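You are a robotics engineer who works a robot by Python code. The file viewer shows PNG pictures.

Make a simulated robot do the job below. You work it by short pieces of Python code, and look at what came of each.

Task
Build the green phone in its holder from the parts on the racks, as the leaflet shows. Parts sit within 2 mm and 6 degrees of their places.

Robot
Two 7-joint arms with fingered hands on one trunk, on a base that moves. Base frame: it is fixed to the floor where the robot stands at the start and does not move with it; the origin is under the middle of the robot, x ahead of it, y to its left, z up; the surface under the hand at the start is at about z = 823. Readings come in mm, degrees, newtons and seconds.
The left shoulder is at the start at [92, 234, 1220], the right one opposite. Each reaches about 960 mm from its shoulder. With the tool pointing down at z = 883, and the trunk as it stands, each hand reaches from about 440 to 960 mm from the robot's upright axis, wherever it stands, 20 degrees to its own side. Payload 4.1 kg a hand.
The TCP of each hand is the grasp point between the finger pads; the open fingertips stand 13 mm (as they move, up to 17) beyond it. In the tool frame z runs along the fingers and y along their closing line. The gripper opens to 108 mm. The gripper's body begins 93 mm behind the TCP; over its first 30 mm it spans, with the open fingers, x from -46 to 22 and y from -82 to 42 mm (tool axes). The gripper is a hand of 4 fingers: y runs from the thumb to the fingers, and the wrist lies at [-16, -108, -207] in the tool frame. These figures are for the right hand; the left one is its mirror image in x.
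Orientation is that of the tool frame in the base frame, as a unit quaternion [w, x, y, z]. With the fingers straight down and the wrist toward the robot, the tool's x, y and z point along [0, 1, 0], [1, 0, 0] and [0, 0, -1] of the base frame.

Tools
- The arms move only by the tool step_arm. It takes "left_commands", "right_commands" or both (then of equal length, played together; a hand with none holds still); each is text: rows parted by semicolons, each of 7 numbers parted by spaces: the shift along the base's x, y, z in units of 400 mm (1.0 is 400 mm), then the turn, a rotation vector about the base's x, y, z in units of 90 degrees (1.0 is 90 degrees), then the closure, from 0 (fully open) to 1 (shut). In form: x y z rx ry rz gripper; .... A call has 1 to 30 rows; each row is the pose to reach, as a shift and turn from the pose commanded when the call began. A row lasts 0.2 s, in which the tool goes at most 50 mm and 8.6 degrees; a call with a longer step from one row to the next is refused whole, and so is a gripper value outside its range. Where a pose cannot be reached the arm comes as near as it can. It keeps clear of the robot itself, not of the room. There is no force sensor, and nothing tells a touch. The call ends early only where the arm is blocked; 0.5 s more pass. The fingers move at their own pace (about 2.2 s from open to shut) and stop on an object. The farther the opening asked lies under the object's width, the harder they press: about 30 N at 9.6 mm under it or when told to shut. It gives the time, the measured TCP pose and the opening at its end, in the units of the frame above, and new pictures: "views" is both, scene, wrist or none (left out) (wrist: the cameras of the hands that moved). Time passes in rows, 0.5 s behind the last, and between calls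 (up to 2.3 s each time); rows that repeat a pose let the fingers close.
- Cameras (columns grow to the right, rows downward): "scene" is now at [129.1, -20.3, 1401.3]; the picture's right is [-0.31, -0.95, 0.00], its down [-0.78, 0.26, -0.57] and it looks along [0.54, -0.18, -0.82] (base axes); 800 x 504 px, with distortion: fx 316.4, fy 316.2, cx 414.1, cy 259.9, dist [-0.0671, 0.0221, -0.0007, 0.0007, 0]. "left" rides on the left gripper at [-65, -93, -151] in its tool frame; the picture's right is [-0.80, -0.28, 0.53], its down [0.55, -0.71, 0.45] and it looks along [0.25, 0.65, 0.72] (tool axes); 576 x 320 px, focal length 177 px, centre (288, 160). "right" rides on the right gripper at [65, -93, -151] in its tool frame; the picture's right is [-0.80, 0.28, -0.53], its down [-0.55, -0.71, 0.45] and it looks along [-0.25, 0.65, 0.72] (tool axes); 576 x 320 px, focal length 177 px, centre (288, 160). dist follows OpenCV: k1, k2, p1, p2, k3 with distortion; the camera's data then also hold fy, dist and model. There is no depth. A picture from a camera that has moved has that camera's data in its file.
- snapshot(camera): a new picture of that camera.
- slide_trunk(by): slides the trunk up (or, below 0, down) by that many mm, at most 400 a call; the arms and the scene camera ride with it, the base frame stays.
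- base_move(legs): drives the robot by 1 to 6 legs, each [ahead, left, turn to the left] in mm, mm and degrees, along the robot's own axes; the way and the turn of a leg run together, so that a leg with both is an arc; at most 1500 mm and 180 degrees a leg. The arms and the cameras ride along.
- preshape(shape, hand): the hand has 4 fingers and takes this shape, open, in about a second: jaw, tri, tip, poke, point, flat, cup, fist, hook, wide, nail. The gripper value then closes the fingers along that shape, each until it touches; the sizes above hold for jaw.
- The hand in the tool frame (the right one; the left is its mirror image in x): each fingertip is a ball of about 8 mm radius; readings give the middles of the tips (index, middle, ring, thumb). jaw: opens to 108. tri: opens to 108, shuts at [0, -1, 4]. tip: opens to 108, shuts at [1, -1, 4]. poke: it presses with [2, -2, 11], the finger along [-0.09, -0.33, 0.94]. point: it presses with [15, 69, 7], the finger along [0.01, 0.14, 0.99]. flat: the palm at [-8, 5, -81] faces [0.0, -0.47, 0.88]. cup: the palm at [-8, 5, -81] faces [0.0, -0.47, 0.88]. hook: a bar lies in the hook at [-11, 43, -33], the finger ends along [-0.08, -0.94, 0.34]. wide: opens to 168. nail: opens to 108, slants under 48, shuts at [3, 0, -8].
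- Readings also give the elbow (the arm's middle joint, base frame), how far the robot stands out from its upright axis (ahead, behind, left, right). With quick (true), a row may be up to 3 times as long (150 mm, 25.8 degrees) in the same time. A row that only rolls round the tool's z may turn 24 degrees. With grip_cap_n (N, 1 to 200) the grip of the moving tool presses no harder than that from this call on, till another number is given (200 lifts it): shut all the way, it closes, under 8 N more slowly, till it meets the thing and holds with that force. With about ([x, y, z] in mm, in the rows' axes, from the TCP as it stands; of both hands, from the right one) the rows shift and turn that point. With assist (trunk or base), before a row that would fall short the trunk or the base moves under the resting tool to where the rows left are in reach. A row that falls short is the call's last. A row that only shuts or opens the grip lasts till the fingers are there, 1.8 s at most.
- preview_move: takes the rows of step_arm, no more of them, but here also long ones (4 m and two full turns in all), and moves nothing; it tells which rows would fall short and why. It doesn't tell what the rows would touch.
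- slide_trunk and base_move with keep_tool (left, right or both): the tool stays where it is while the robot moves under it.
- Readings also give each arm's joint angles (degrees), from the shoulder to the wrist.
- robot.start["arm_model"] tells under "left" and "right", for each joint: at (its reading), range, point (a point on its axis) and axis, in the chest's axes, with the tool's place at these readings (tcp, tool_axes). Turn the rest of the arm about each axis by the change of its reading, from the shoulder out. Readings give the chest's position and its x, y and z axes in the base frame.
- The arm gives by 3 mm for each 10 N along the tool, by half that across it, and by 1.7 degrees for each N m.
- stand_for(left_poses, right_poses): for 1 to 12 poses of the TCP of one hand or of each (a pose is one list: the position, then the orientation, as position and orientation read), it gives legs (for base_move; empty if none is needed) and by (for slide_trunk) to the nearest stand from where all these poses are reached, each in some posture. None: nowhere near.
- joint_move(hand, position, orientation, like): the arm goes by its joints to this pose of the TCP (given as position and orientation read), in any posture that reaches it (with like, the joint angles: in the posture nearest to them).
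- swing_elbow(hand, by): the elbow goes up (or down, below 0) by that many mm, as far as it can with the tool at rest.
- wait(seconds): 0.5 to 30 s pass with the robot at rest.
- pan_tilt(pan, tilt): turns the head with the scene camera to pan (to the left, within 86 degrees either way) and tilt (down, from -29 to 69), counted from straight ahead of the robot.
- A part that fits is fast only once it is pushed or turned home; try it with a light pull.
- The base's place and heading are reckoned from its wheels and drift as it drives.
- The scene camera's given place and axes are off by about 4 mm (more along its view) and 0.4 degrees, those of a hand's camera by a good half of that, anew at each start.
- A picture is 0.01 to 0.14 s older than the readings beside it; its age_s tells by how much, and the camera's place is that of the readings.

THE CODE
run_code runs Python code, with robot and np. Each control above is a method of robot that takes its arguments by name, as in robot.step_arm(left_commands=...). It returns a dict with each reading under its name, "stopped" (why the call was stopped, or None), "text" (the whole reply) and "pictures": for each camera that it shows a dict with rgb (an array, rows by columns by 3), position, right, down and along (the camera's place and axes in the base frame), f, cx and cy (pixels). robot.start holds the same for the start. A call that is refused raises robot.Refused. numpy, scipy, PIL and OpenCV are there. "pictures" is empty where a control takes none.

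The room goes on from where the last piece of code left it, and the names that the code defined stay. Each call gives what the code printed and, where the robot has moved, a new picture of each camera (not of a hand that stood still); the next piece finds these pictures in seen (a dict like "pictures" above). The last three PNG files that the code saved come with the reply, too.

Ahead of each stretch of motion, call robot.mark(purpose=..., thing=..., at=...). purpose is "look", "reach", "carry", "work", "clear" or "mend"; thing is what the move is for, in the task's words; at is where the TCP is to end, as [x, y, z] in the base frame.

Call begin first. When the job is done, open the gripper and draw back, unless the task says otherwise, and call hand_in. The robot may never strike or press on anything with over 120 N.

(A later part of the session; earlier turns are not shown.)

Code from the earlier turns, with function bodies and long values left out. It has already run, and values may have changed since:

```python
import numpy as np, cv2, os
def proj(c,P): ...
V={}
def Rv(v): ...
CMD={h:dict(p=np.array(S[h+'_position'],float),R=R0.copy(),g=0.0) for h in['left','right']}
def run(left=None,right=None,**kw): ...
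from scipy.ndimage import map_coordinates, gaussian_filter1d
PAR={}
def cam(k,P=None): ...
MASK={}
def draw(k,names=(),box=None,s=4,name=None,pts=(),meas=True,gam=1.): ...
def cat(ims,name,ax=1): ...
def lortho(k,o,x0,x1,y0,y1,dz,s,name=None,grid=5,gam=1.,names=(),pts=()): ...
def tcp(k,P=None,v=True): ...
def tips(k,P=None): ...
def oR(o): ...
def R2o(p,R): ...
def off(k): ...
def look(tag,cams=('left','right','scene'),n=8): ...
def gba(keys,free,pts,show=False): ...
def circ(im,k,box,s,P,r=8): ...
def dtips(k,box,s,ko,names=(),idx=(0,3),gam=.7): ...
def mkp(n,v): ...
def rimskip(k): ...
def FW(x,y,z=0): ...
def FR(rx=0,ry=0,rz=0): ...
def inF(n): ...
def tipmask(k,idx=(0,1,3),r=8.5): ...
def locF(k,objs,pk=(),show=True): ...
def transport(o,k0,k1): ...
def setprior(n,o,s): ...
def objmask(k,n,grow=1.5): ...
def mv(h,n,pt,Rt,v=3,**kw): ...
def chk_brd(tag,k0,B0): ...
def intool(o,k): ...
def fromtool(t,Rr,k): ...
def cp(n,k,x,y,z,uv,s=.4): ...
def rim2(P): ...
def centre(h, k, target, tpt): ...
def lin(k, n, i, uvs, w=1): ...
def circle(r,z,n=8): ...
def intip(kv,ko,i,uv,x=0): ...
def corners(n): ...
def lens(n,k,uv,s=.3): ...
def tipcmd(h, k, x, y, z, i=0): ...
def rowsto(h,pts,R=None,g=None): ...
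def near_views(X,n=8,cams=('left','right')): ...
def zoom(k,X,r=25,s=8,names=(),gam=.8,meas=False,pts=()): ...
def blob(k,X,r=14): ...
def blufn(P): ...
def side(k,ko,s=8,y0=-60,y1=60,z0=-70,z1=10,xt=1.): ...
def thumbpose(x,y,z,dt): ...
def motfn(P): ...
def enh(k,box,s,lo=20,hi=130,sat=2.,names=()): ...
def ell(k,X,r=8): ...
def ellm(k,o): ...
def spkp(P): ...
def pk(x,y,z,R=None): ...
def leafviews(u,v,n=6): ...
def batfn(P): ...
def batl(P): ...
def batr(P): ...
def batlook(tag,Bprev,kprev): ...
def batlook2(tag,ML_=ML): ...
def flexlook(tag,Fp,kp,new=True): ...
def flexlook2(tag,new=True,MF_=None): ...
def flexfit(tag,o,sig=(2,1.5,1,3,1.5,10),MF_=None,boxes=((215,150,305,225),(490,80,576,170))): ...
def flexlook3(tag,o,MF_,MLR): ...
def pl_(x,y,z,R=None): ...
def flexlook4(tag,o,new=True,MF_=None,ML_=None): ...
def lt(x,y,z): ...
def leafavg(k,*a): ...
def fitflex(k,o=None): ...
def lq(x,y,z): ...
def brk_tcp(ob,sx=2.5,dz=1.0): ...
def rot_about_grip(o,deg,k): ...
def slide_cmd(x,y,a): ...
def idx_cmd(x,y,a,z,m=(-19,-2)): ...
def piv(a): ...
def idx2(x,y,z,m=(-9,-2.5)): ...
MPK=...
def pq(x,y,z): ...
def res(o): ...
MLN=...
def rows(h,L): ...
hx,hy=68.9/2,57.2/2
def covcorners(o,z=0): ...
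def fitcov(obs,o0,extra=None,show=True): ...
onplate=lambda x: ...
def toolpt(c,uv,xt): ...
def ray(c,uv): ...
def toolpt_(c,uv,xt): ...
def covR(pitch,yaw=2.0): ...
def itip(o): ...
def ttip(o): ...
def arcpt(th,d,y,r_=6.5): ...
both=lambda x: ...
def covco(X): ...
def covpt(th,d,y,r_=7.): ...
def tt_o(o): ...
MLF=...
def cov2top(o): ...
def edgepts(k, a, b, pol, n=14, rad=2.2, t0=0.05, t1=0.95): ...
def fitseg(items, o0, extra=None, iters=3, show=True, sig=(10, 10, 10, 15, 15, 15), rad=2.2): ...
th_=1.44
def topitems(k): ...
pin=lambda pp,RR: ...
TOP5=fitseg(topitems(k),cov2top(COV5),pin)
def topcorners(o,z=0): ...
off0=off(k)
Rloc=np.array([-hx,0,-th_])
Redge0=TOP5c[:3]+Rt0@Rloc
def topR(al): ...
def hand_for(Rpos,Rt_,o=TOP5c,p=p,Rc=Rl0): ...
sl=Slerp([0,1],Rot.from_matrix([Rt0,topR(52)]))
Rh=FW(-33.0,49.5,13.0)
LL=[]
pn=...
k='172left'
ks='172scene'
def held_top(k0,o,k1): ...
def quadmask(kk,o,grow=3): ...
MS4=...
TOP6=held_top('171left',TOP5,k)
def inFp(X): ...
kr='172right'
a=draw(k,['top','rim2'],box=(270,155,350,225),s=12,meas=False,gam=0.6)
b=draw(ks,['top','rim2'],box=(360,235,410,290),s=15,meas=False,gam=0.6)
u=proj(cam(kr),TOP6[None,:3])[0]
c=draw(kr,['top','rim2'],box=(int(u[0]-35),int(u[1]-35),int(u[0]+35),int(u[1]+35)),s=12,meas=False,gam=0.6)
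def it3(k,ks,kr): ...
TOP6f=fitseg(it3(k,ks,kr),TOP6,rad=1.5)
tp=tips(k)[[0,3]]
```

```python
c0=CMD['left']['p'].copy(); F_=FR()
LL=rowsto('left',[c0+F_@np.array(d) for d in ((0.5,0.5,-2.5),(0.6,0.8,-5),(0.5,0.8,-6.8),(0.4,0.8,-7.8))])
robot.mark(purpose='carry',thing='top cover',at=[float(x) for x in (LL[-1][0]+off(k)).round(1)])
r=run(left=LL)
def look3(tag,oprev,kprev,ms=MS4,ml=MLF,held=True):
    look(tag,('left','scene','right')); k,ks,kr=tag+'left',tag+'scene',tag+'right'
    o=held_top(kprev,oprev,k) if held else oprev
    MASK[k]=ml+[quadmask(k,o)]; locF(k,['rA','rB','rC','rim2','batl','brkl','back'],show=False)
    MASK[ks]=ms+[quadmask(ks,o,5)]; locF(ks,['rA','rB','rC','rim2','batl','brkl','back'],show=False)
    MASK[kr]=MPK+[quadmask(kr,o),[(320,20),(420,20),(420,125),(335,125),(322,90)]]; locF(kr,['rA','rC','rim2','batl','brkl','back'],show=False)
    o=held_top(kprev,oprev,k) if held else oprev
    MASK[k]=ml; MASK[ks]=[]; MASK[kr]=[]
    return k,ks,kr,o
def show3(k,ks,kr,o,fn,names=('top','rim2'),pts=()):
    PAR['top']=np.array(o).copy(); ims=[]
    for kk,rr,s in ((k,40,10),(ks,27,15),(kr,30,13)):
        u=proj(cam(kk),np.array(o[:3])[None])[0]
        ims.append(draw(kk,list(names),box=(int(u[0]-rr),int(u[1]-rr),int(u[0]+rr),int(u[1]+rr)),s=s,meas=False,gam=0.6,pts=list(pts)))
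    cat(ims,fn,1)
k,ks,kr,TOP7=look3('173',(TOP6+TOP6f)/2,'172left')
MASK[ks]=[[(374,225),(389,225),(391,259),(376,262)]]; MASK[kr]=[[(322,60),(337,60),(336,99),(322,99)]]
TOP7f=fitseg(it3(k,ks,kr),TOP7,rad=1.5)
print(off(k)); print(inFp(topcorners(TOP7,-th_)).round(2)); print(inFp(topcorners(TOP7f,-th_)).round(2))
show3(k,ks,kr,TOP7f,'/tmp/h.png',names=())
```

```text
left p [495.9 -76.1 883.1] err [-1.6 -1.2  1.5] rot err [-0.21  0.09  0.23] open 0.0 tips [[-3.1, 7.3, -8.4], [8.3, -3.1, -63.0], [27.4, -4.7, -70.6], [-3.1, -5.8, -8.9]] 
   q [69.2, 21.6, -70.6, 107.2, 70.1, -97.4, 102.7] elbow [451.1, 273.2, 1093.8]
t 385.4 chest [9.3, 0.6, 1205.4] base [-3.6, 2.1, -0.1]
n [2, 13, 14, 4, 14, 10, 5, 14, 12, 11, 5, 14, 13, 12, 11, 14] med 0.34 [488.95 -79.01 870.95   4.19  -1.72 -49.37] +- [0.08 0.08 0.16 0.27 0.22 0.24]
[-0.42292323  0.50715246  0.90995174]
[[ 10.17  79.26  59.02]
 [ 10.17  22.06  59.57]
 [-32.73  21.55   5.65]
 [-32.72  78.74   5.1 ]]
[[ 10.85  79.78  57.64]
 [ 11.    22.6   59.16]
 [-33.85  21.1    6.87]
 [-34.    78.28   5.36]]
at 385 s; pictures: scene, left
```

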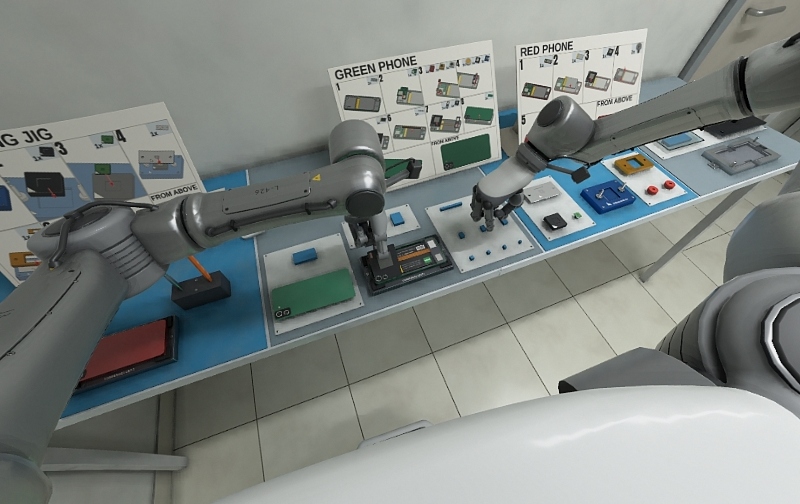

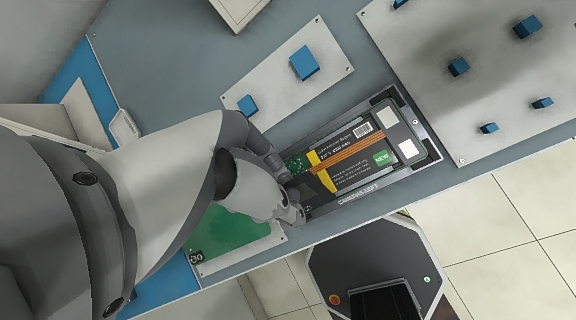

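View /tmp/h.png

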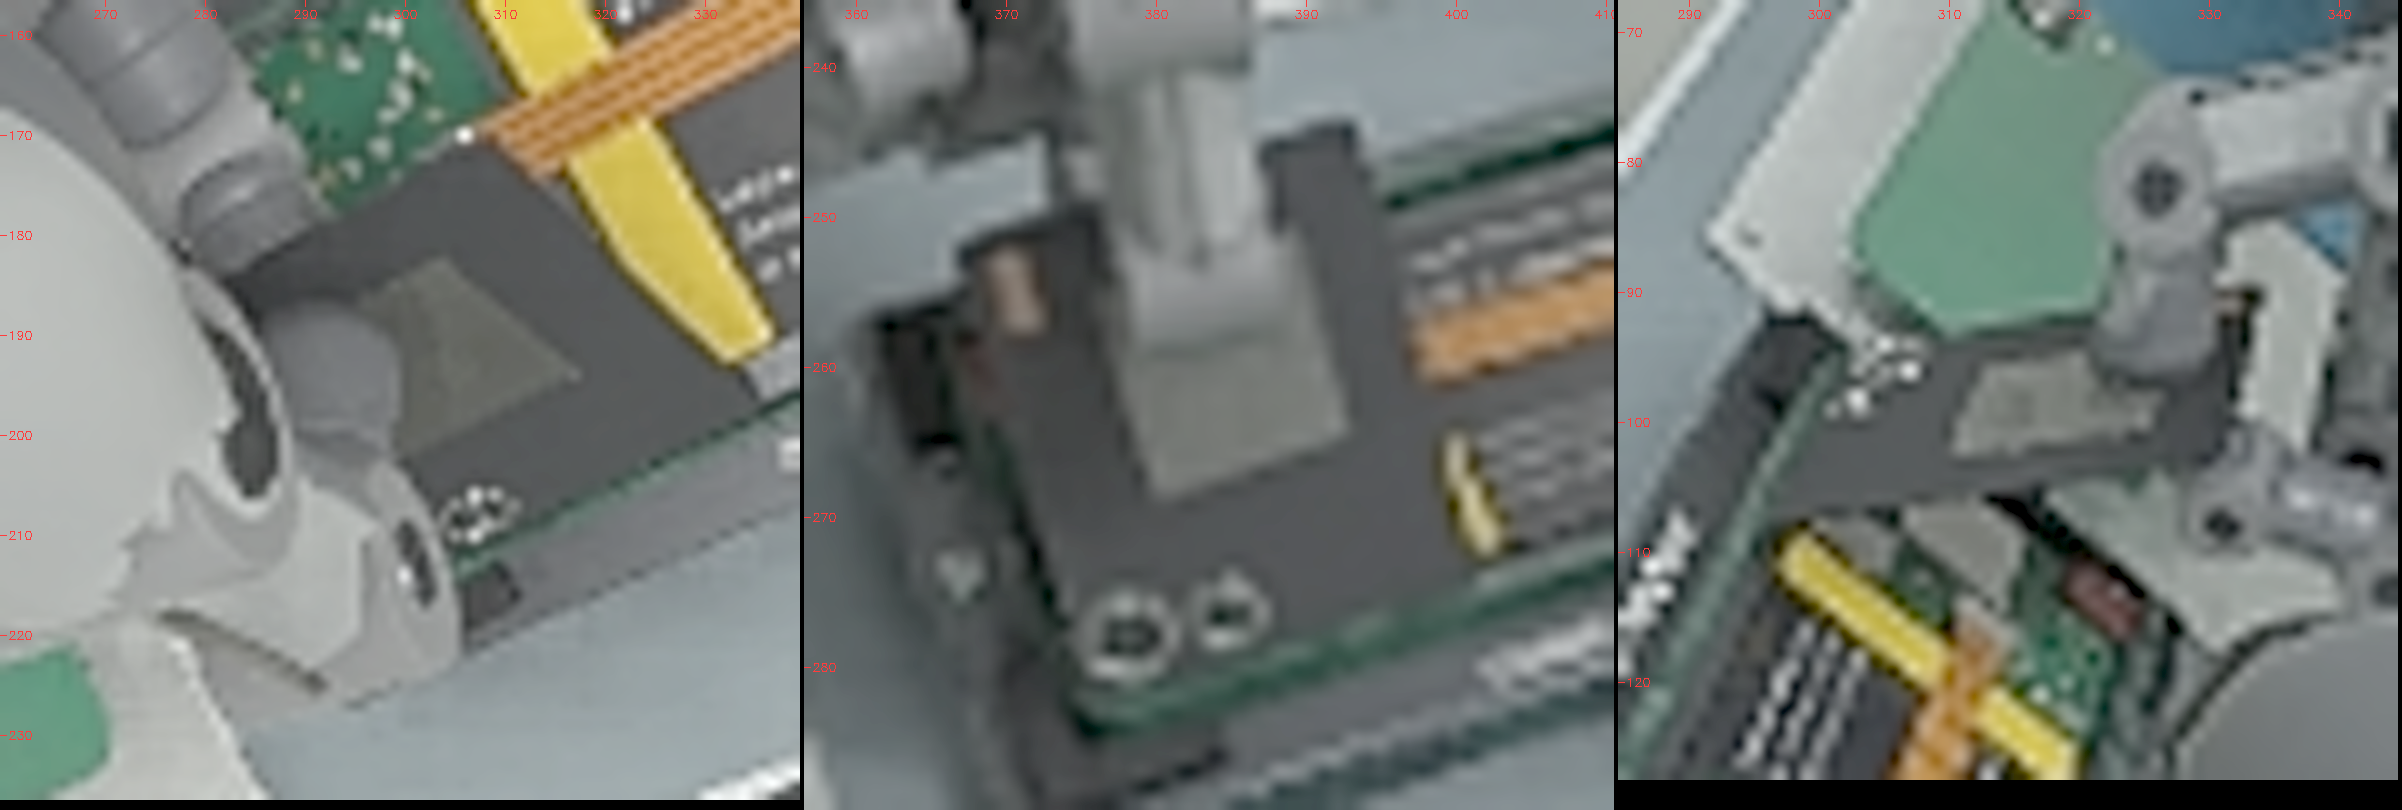

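```python
its=[i for i in it3(k,ks,kr) if not(i[1][0]==-hx)]
TOP7g=fitseg(its,TOP7,rad=1.5); print(inFp(topcorners(TOP7g,-th_)).round(2)); print(inFp(topcorners(TOP7g,0)).round(2))
tp=tips(k)[[0,3]];print('tips',inFp(tp).round(1),'tips in top',(oR(TOP7g).T@(tp-TOP7g[:3]).T).T.round(1))
print(inFp(cam(k)['position']))
a=lortho(k,PAR['frm'],-46,-22,-10,62,7.1,22,gam=0.6)
cat([a],'/tmp/a.png',0)
# green-ness profile across the rim, beside the cover and clear of it
im=V[k]['avg'].astype(float); gr=im[...,1]-(im[...,0]+im[...,2])/2
xs=np.arange(-41,-30,0.5)
for y0,y1 in ((24,36),(38,52),(2,18),(-20,0)):
    pr=[np.mean(map_coordinates(gr,proj(cam(k),np.array([FW(x,y,7.1) for y in np.linspace(y0,y1,30)]))[:,::-1].T,order=1)) for x in xs]
    pr=np.array(pr); w=np.clip(pr-np.median(pr[:4]),0,None)
    print(y0,y1,np.round(pr).astype(int),'centre',(w@xs/w.sum()).round(2),'area',(w.sum()*0.5).round(1))
```

```text
n [2, 13, 4, 14, 10, 5, 14, 10, 11, 5, 14, 13, 12, 11, 14] med 0.34 [488.93 -78.89 870.82   4.16  -0.86 -50.84] +- [0.08 0.09 0.17 0.33 0.36 0.27]
[[ 10.03  79.7   58.49]
 [ 10.49  22.51  59.23]
 [-33.01  21.47   5.81]
 [-33.47  78.66   5.07]]
[[  8.91  79.7   59.4 ]
 [  9.37  22.51  60.14]
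 [-34.13  21.47   6.72]
 [-34.59  78.66   5.98]]
tips [[ 6.7 52.1 47.4]
 [-3.7 51.2 55.2]] tips in top [[23.3  1.2 -6. ]
 [22.8  0.2  7.1]]
[[  9.98417342 -13.42943989 218.02139899]]
24 36 [ 0  0  0  0  0  1  2  3  5  7  9 10  9  8  6  4  3  2  1  1  1  1] centre -35.23 area 35.5
38 52 [ 0  0  0  0  1  1  2  4  6  8 10 11 10  9  7  5  3  2  1  1  1  1] centre -35.22 area 41.1
2 18 [ 2  2  2  2  2  3  3  5  7 10 12 13 12 10  8  6  4  2  1  1  1  1] centre -35.49 area 33.2
-20 0 [ 2  2  2  2  2  2  3  4  6  9 11 12 12 10  8  5  3  2  1  1  1  1] centre -35.38 area 31.6
at 385 s; pictures: a.png
```

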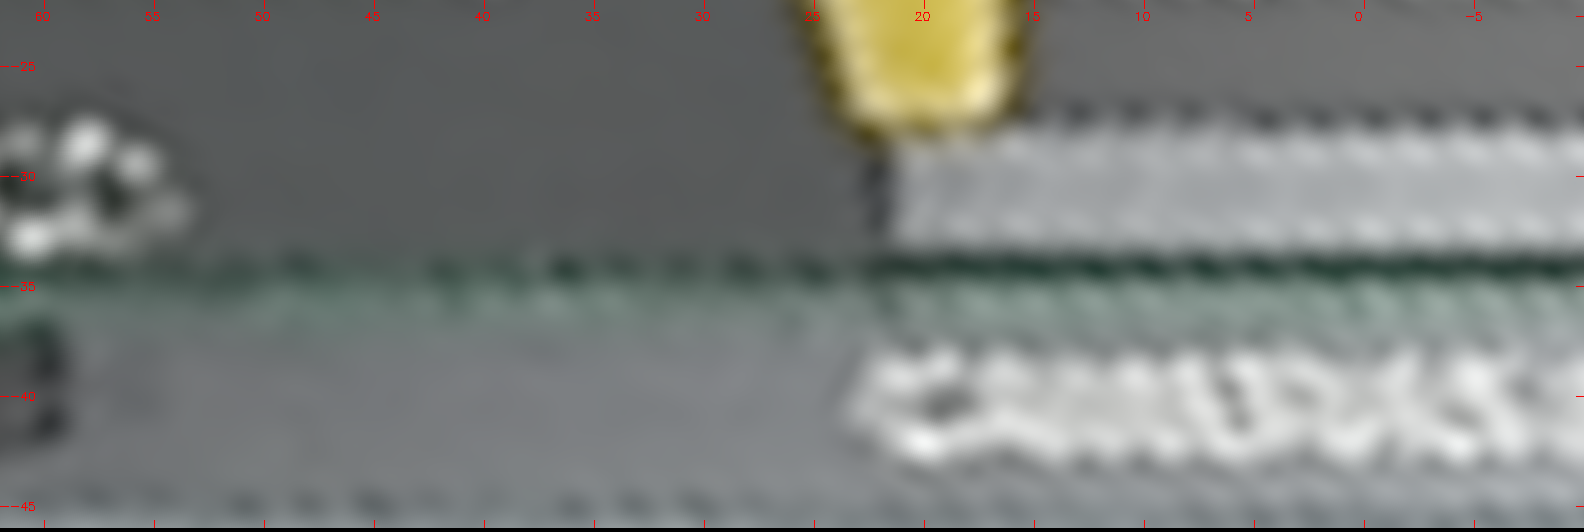

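```python
c0=CMD['left']['p'].copy(); Rl0=CMD['left']['R'].copy(); off0=off(k)
i_sh=np.array([-3.1,7.3,-8.4]); I0=inFp(c0+off0+Rl0@i_sh)[0]; print(I0)
def itipL(o): return np.array([np.interp(o,[0,17,26,41],[-3.1,-1.9,-2.0,-1.1]),np.interp(o,[0,17,24,41],[7.3,16.0,20,28]),-8.3])
def icmd(I,Rn,o): return (FW(*I)-Rn@itipL(o)-off0,Rn,1-o/108)
Ia=I0+np.array([-0.6,-0.9,-0.2])
Ib=np.array([11.8,Ia[1],57.8])
LL=[icmd(Ia,Rl0,0),icmd(Ia,Rl0,0)]
for o_cmd,o_pos in ((8,2),(16,9),(24,17),(24,22),(24,24)):
    pp,RR,_=icmd(Ia,Rl0,o_pos); LL.append((pp,RR,1-o_cmd/108))
for s_,dx in ((0.15,-0.5),(0.42,-0.9),(0.75,-0.6),(1,0)):
    LL.append(icmd(Ia+(Ib-Ia)*s_+np.array([dx,0,0]),Rl0,24))
robot.mark(purpose='carry',thing='top cover',at=[float(x) for x in (LL[-1][0]+off0).round(1)])
r=run(left=LL)
o0=np.array(R2o(FW(-33.4,49.8,5.3)-topR(55)@Rloc,topR(55)))
k,ks,kr,_=look3('174',o0,None,ml=MLN[:1],held=False)
tp=tips(k)[[0,3]]; print(off(k),inFp(tp).round(1))
show3(k,ks,kr,o0,'/tmp/b.png',pts=tp)
```

```text
[ 6.71461856 52.10479573 47.35241745]
left p [490.5 -77.1 901.4] err [-2.   1.1  2.1] rot err [-0.21  0.09  0.23] open 23.8 tips [[-1.1, 20.1, -6.8], [9.1, -3.8, -52.7], [27.1, -6.9, -59.7], [-0.3, -20.3, -8.9]] 
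   q [70.3, 21.7, -69.2, 108.8, 71.7, -99.1, 104.2] elbow [455.5, 270.9, 1106.0]
t 387.9 chest [9.4, 0.6, 1205.4] base [-3.6, 2.1, -0.1]
[-1.00759917  1.40934773  0.82658435] [[ 10.4  53.   56.5]
 [-21.5  50.8  81.2]]
at 388 s; pictures: scene, left
```

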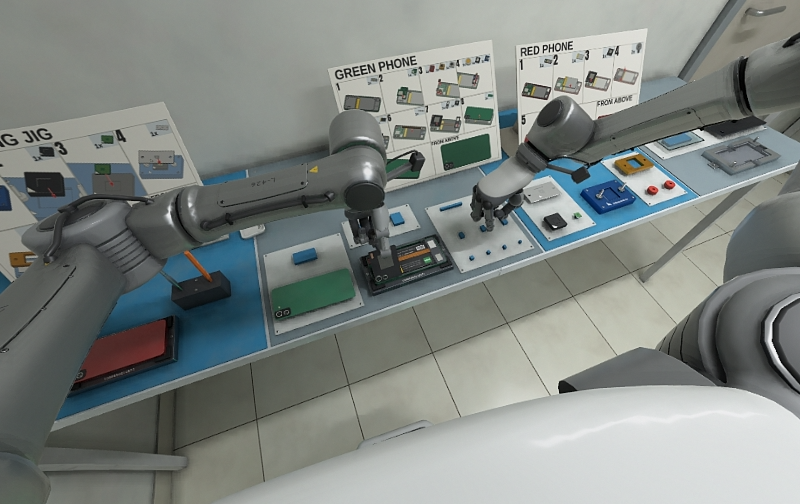

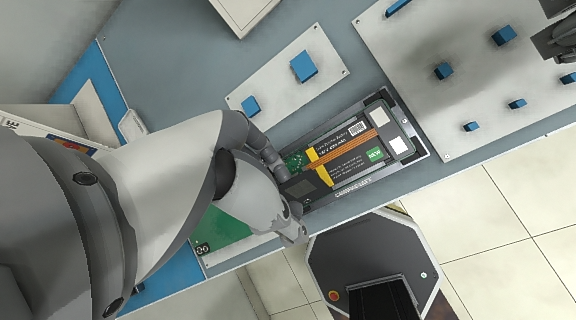

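View /tmp/b.png

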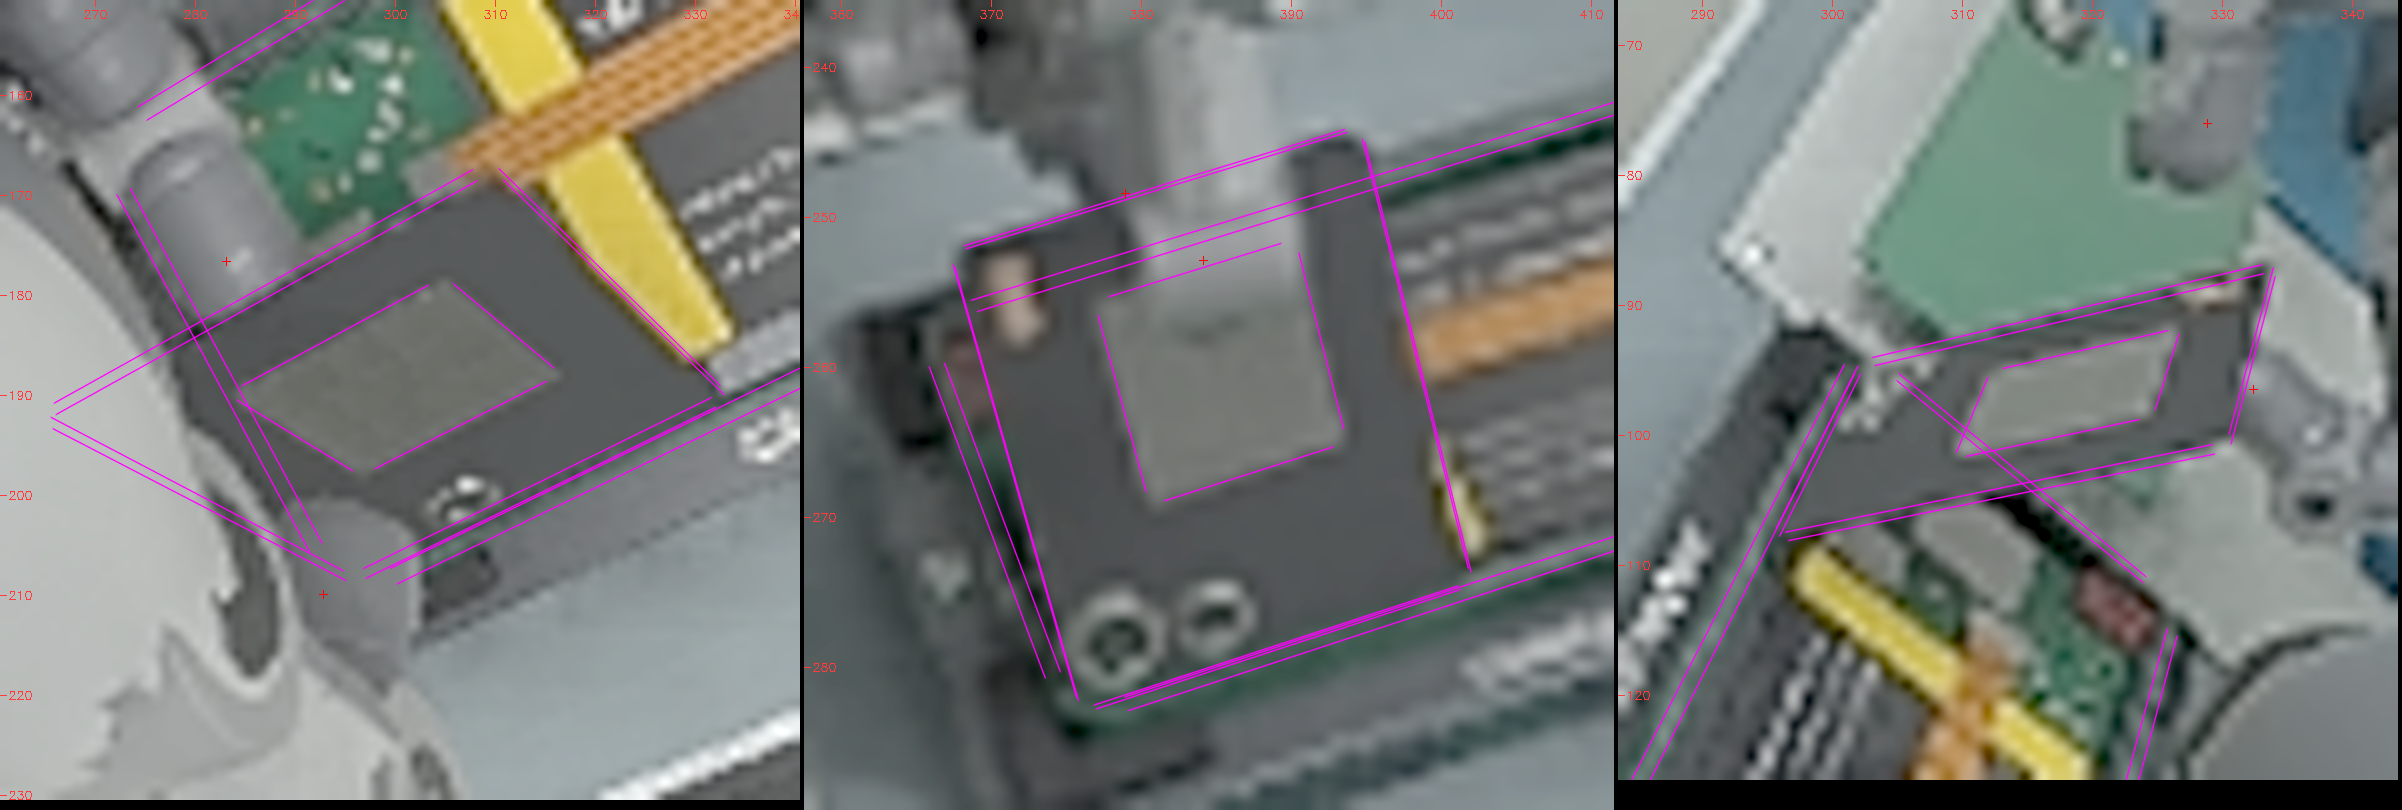

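```python
MASK[k]=[[(0,120),(222,105),(262,160),(279,180),(283,192),(292,199),(303,201),(304,240),(0,320)]]
MASK[ks]=[[(374,225),(390,225),(391,260),(379,260)]]; MASK[kr]=[]
def lab4(kk): return [(kk,(-7,-16.2,0),(21,-16.2,0)),(kk,(-8.2,-15,0),(-8.2,11,0)),(kk,(22.2,-15,0),(22.2,11,0)),(kk,(-7,12.1,0),(21,12.1,0))]
its=lab4(k)+lab4(ks)+lab4(kr)+[(k,(hx,-27,-th_),(hx,5,-th_)),(k,(-30,-hy,-th_),(-5,-hy,-th_)),(ks,(hx,-27,0),(hx,27,0)),(ks,(22,hy,0),(33,hy,0)),(ks,(20,-hy,0),(33,-hy,0)),(kr,(-20,hy,0),(25,hy,0)),(kr,(0,-hy,-th_),(30,-hy,-th_))]
TOP8=fitseg(its,o0,rad=1.5); print(inFp(topcorners(TOP8,-th_)).round(2))
print('tips in top',(oR(TOP8).T@(tp-TOP8[:3]).T).T.round(1))
show3(k,ks,kr,TOP8,'/tmp/c.png',names=('top',),pts=tp)
```

```text
n [14, 14, 14, 3, 5, 14, 0, 9, 14, 14, 14, 14, 13, 14, 5, 3, 10, 13, 13] med 0.32 [486.49 -79.75 872.13   2.67   0.17 -55.42] +- [0.06 0.09 0.14 0.27 0.19 0.2 ]
[[  5.95  78.19  62.  ]
 [  5.35  20.99  61.85]
 [-33.75  21.55   5.12]
 [-33.15  78.74   5.27]]
tips in top [[32.6  3.5 -8.5]
 [34.9  1.  31.9]]
at 388 s; pictures: none, as the robot has not moved
```

```python
c0=CMD['left']['p'].copy(); Rl0=CMD['left']['R'].copy(); off0=off(k); g24=CMD['left']['g']
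it_=np.array(V[k]['st']['left_fingertips'][0]); I0=inFp(c0+off0+Rl0@it_)[0]; print(I0,it_)
yI=I0[1]
def ball(al,ga,Rx,r_=7.0):
    a_,g_=np.radians(al),np.radians(ga)
    return np.array([Rx+68.9*np.cos(a_)+r_*np.sin(g_),yI,5.2+68.9*np.sin(a_)-r_*np.cos(g_)])
P_=[(ball(55.6,58,-33.45),0),(ball(53.5,60,-33.5),0.5),(ball(49,61,-33.7),2),(ball(43,62,-34),4),(ball(36.5,64,-34.3),6.5),(ball(30,65,-34.6),9),(ball(24,66,-34.8),11),(ball(19,67,-34.9),12.5),(ball(15.5,68,-34.9),13)]
e_=P_[-1][0]
P_+=[(e_+np.array([11,0,-1.5]),13),(e_+np.array([22,0,6]),13),(e_+np.array([28,0,22]),15)]
LL=[]
for I,dl in P_:
    Rn=Rv(FR()@np.array([0,-dl,0]))@Rl0
    LL.append((FW(*I)-Rn@it_-off0,Rn,g24)); print(I.round(1),'thumb',inFp(LL[-1][0]+off0+Rn@np.array([-0.3,-20.3,-8.9]))[0].round(1))
print(robot.preview_move(left_commands=rows('left',LL))['text'])
```

```text
[10.43631767 53.00837081 56.45871187] [-1.1 20.1 -6.8]
[11.4 53.  58.3] thumb [-20.5  50.8  83.1]
[13.5 53.  57.1] thumb [-18.6  50.8  81.6]
[17.6 53.  53.8] thumb [-15.1  50.8  77.4]
[22.6 53.  48.9] thumb [-11.   50.8  71.4]
[27.4 53.  43.1] thumb [-7.1 50.8 64.1]
[31.4 53.  36.7] thumb [-4.  50.8 56.2]
[34.5 53.  30.4] thumb [-1.5 50.8 48.6]
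[36.7 53.  24.9] thumb [ 0.2 50.8 42.2]
[38. 53. 21.] thumb [ 1.3 50.8 37.9]
[49.  53.  19.5] thumb [12.3 50.8 36.4]
[60. 53. 27.] thumb [23.3 50.8 43.9]
[66. 53. 43.] thumb [28.7 50.8 58.6]
every row is in reach
left fingertips at the last pose, as now bent (base frame): [[566.0, -74.0, 882.0], [557.0, -66.0, 932.0], [555.0, -48.0, 941.0], [529.0, -78.0, 897.0]]
at 388 s; pictures: scene
```

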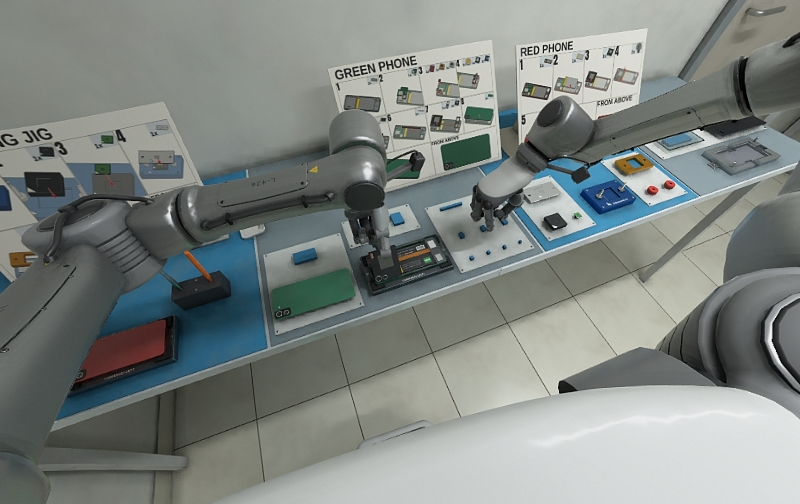

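```python
P_=P_[:9]+[(ball(13.2,68,-34.9),13)]
e_=P_[-1][0]
P_+=[(e_+np.array([12,0,-0.5]),13),(e_+np.array([22,0,7]),13),(e_+np.array([28,0,22]),15)]
LL=[]
for I,dl in P_:
    Rn=Rv(FR()@np.array([0,-dl,0]))@Rl0
    LL.append((FW(*I)-Rn@it_-off0,Rn,g24))
robot.mark(purpose='carry',thing='top cover',at=[float(x) for x in (LL[9][0]+off0).round(1)])
r=run(left=LL)
TOPS=np.array(R2o(FW(0,50.35,6.75),FR()))
k,ks,kr,_=look3('175',TOPS,None,ml=MLN[:1],held=False)
print(off(k))
show3(k,ks,kr,TOPS,'/tmp/d.png',names=())
```

```text
left p [545.5 -74.7 880.5] err [-2.3  0.3  2.8] rot err [-0.15 -0.09 -0.14] open 23.8 tips [[-1.1, 20.1, -6.8], [9.1, -3.8, -52.7], [27.1, -6.9, -59.7], [-0.3, -20.3, -8.9]] 
   q [70.5, 21.9, -75.7, 107.4, 55.2, -95.6, 104.0] elbow [457.5, 272.2, 1103.7]
t 390.9 chest [9.2, 0.6, 1205.4] base [-3.6, 2.1, -0.1]
[-0.75460677  1.7156046   1.66285837]
at 391 s; pictures: scene, left
```

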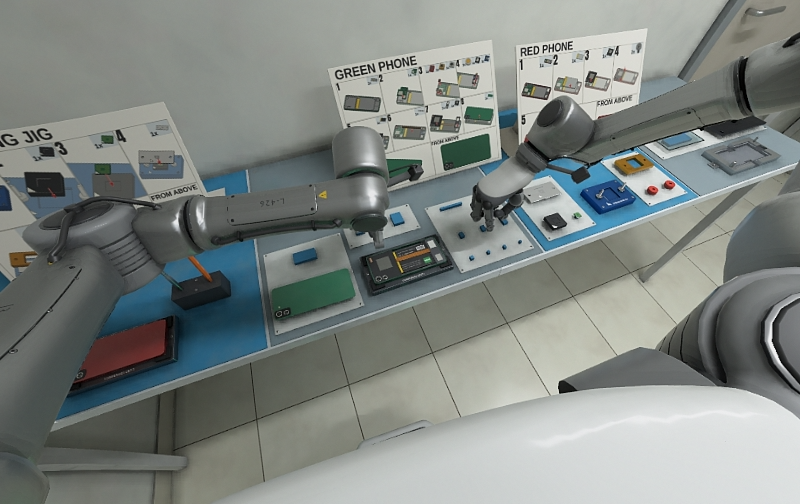

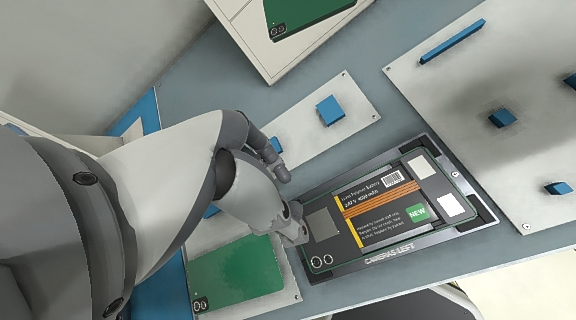

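View /tmp/d.png

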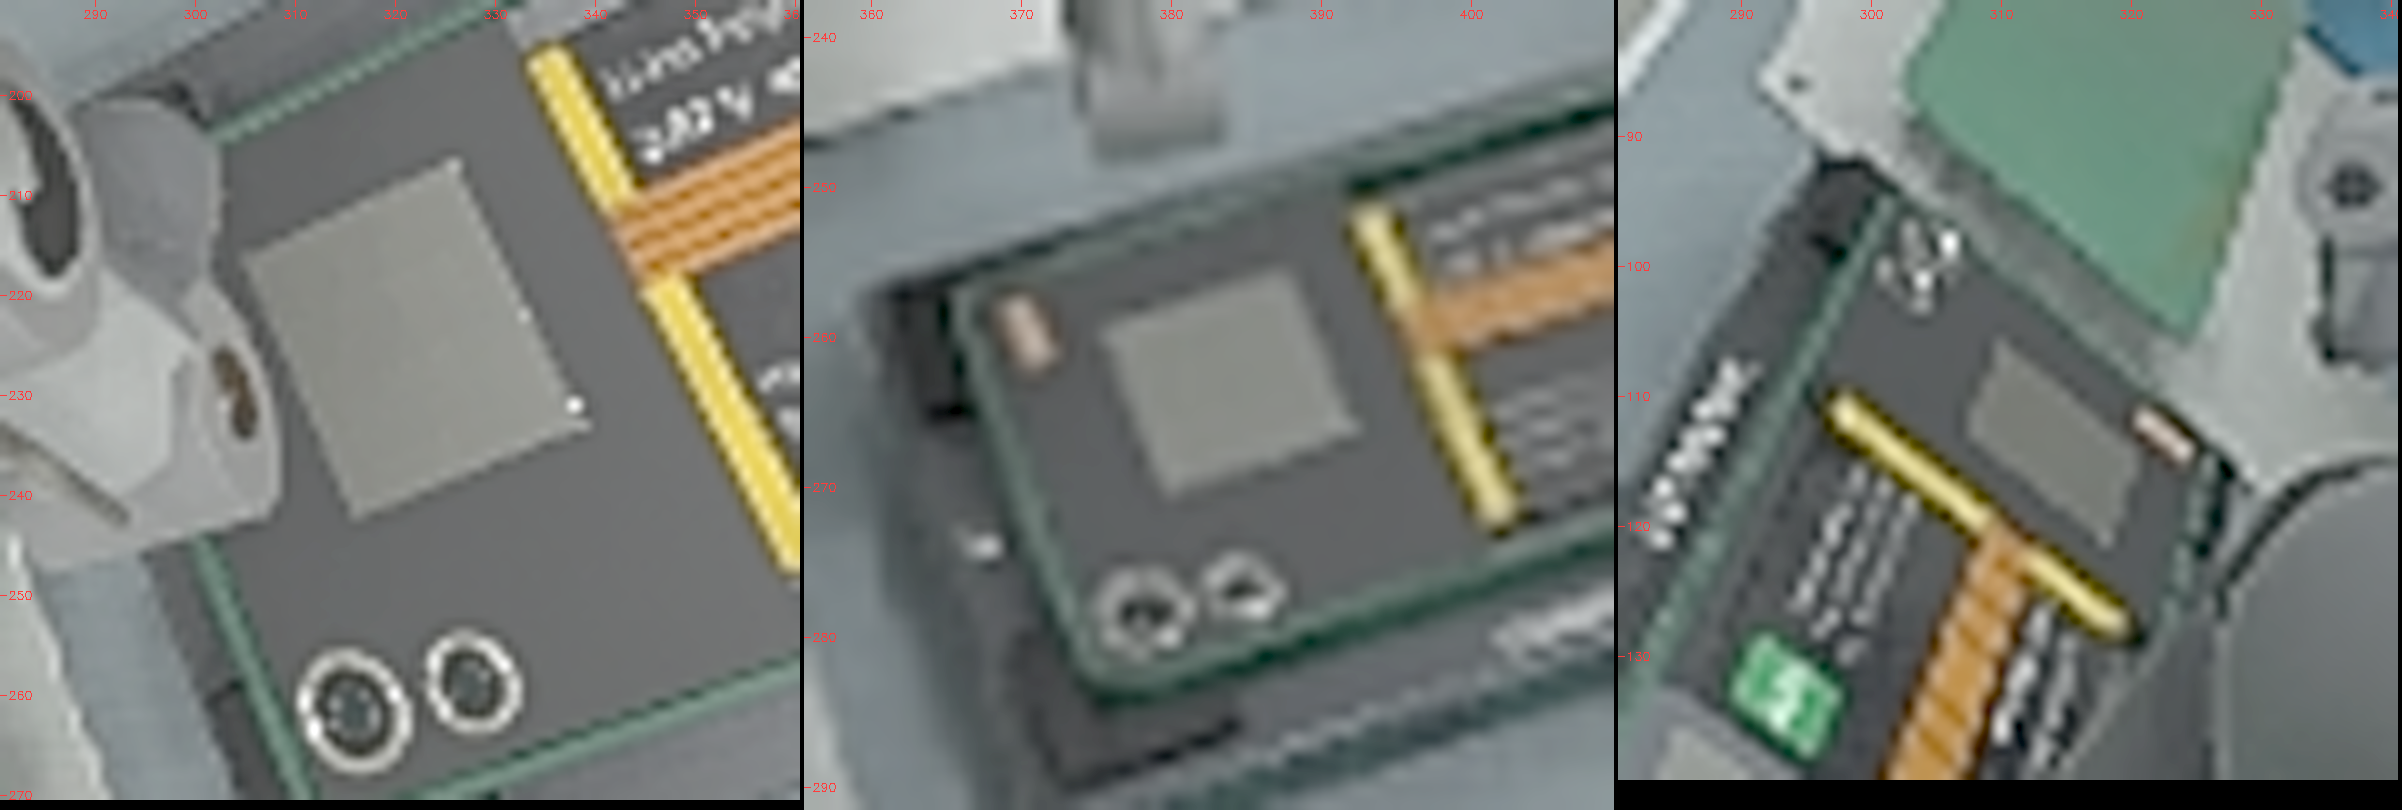

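```python
MASK[k]=MLN[:1]
its=lab4(k)+lab4(ks)+lab4(kr)+[(k,(-27,-hy,0),(0,-hy,0)),(k,(14,-hy,0),(27,-hy,0)),(ks,(-27,-hy,0),(0,-hy,0)),(kr,(-27,-hy,0),(0,-hy,0)),(kr,(14,-hy,0),(27,-hy,0))]
TOP9=fitseg(its,TOPS,rad=1.6); print(inFp(topcorners(TOP9,0)).round(2)); print(inFp(TOP9[:3]))
ims=[lortho(kk,PAR['frm'],-42,42,12,88,7.0,10,gam=0.7) for kk in (k,ks,kr)]
cat(ims,'/tmp/e.png',1)
im=V[k]['avg'].astype(float); gr=im[...,1]-(im[...,0]+im[...,2])/2
def prof(P,n=30): return np.mean(map_coordinates(gr,proj(cam(k),P)[:,::-1].T,order=1))
for sg,ys in ((-1,((25,58),(-20,15))),(1,((25,55),(-20,15)))):
    xs=sg*np.arange(31,41,0.5)
    for y0,y1 in ys:
        pr=np.array([prof(np.array([FW(x,y,7.1) for y in np.linspace(y0,y1,30)])) for x in xs]); w=np.clip(pr-2,0,None)
        print(sg,y0,np.round(pr).astype(int),(w@xs/w.sum()).round(2))
ys=np.arange(76,86,0.5); pr=np.array([prof(np.array([FW(x,y,7.1) for x in np.linspace(-28,-5,30)])) for y in ys]); w=np.clip(pr-2,0,None); print(np.round(pr).astype(int),(w@ys/w.sum()).round(2))
```

```text
n [14, 14, 14, 1, 14, 14, 14, 14, 14, 14, 14, 14, 14, 14, 14, 14, 14] med 0.33 [501.6  -78.93 844.12   3.28   1.74  -0.22] +- [0.06 0.05 0.13 0.35 0.39 0.18]
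[[ 34.53  78.35   7.37]
 [ 34.46  21.18   5.63]
 [-34.44  21.27   5.37]
 [-34.37  78.44   7.1 ]]
[[ 0.0424833  49.80985525  6.36864518]]
-1 25 [ 1  1  1  1  2  3  6 10 14 17 16 13  9  5  2  1  0  0  0  0] -35.65
-1 -20 [ 1  1  1  1  2  4  7 11 15 16 15 12  7  4  2  2  2  2  2  2] -35.54
1 25 [ 1  1  1  2  3  5  7 10 12 13 13 11  9  6  4  2  1  0  0  0] 35.59
1 -20 [ 1  1  1  2  3  5  8 11 14 15 14 12  9  6  3  1  1  0  0  0] 35.53
[ 2  3  4  6  9 12 14 16 17 17 15 12  9  6  4  3  2  1  1  1] 80.0
at 391 s; pictures: none, as the robot has not moved
```

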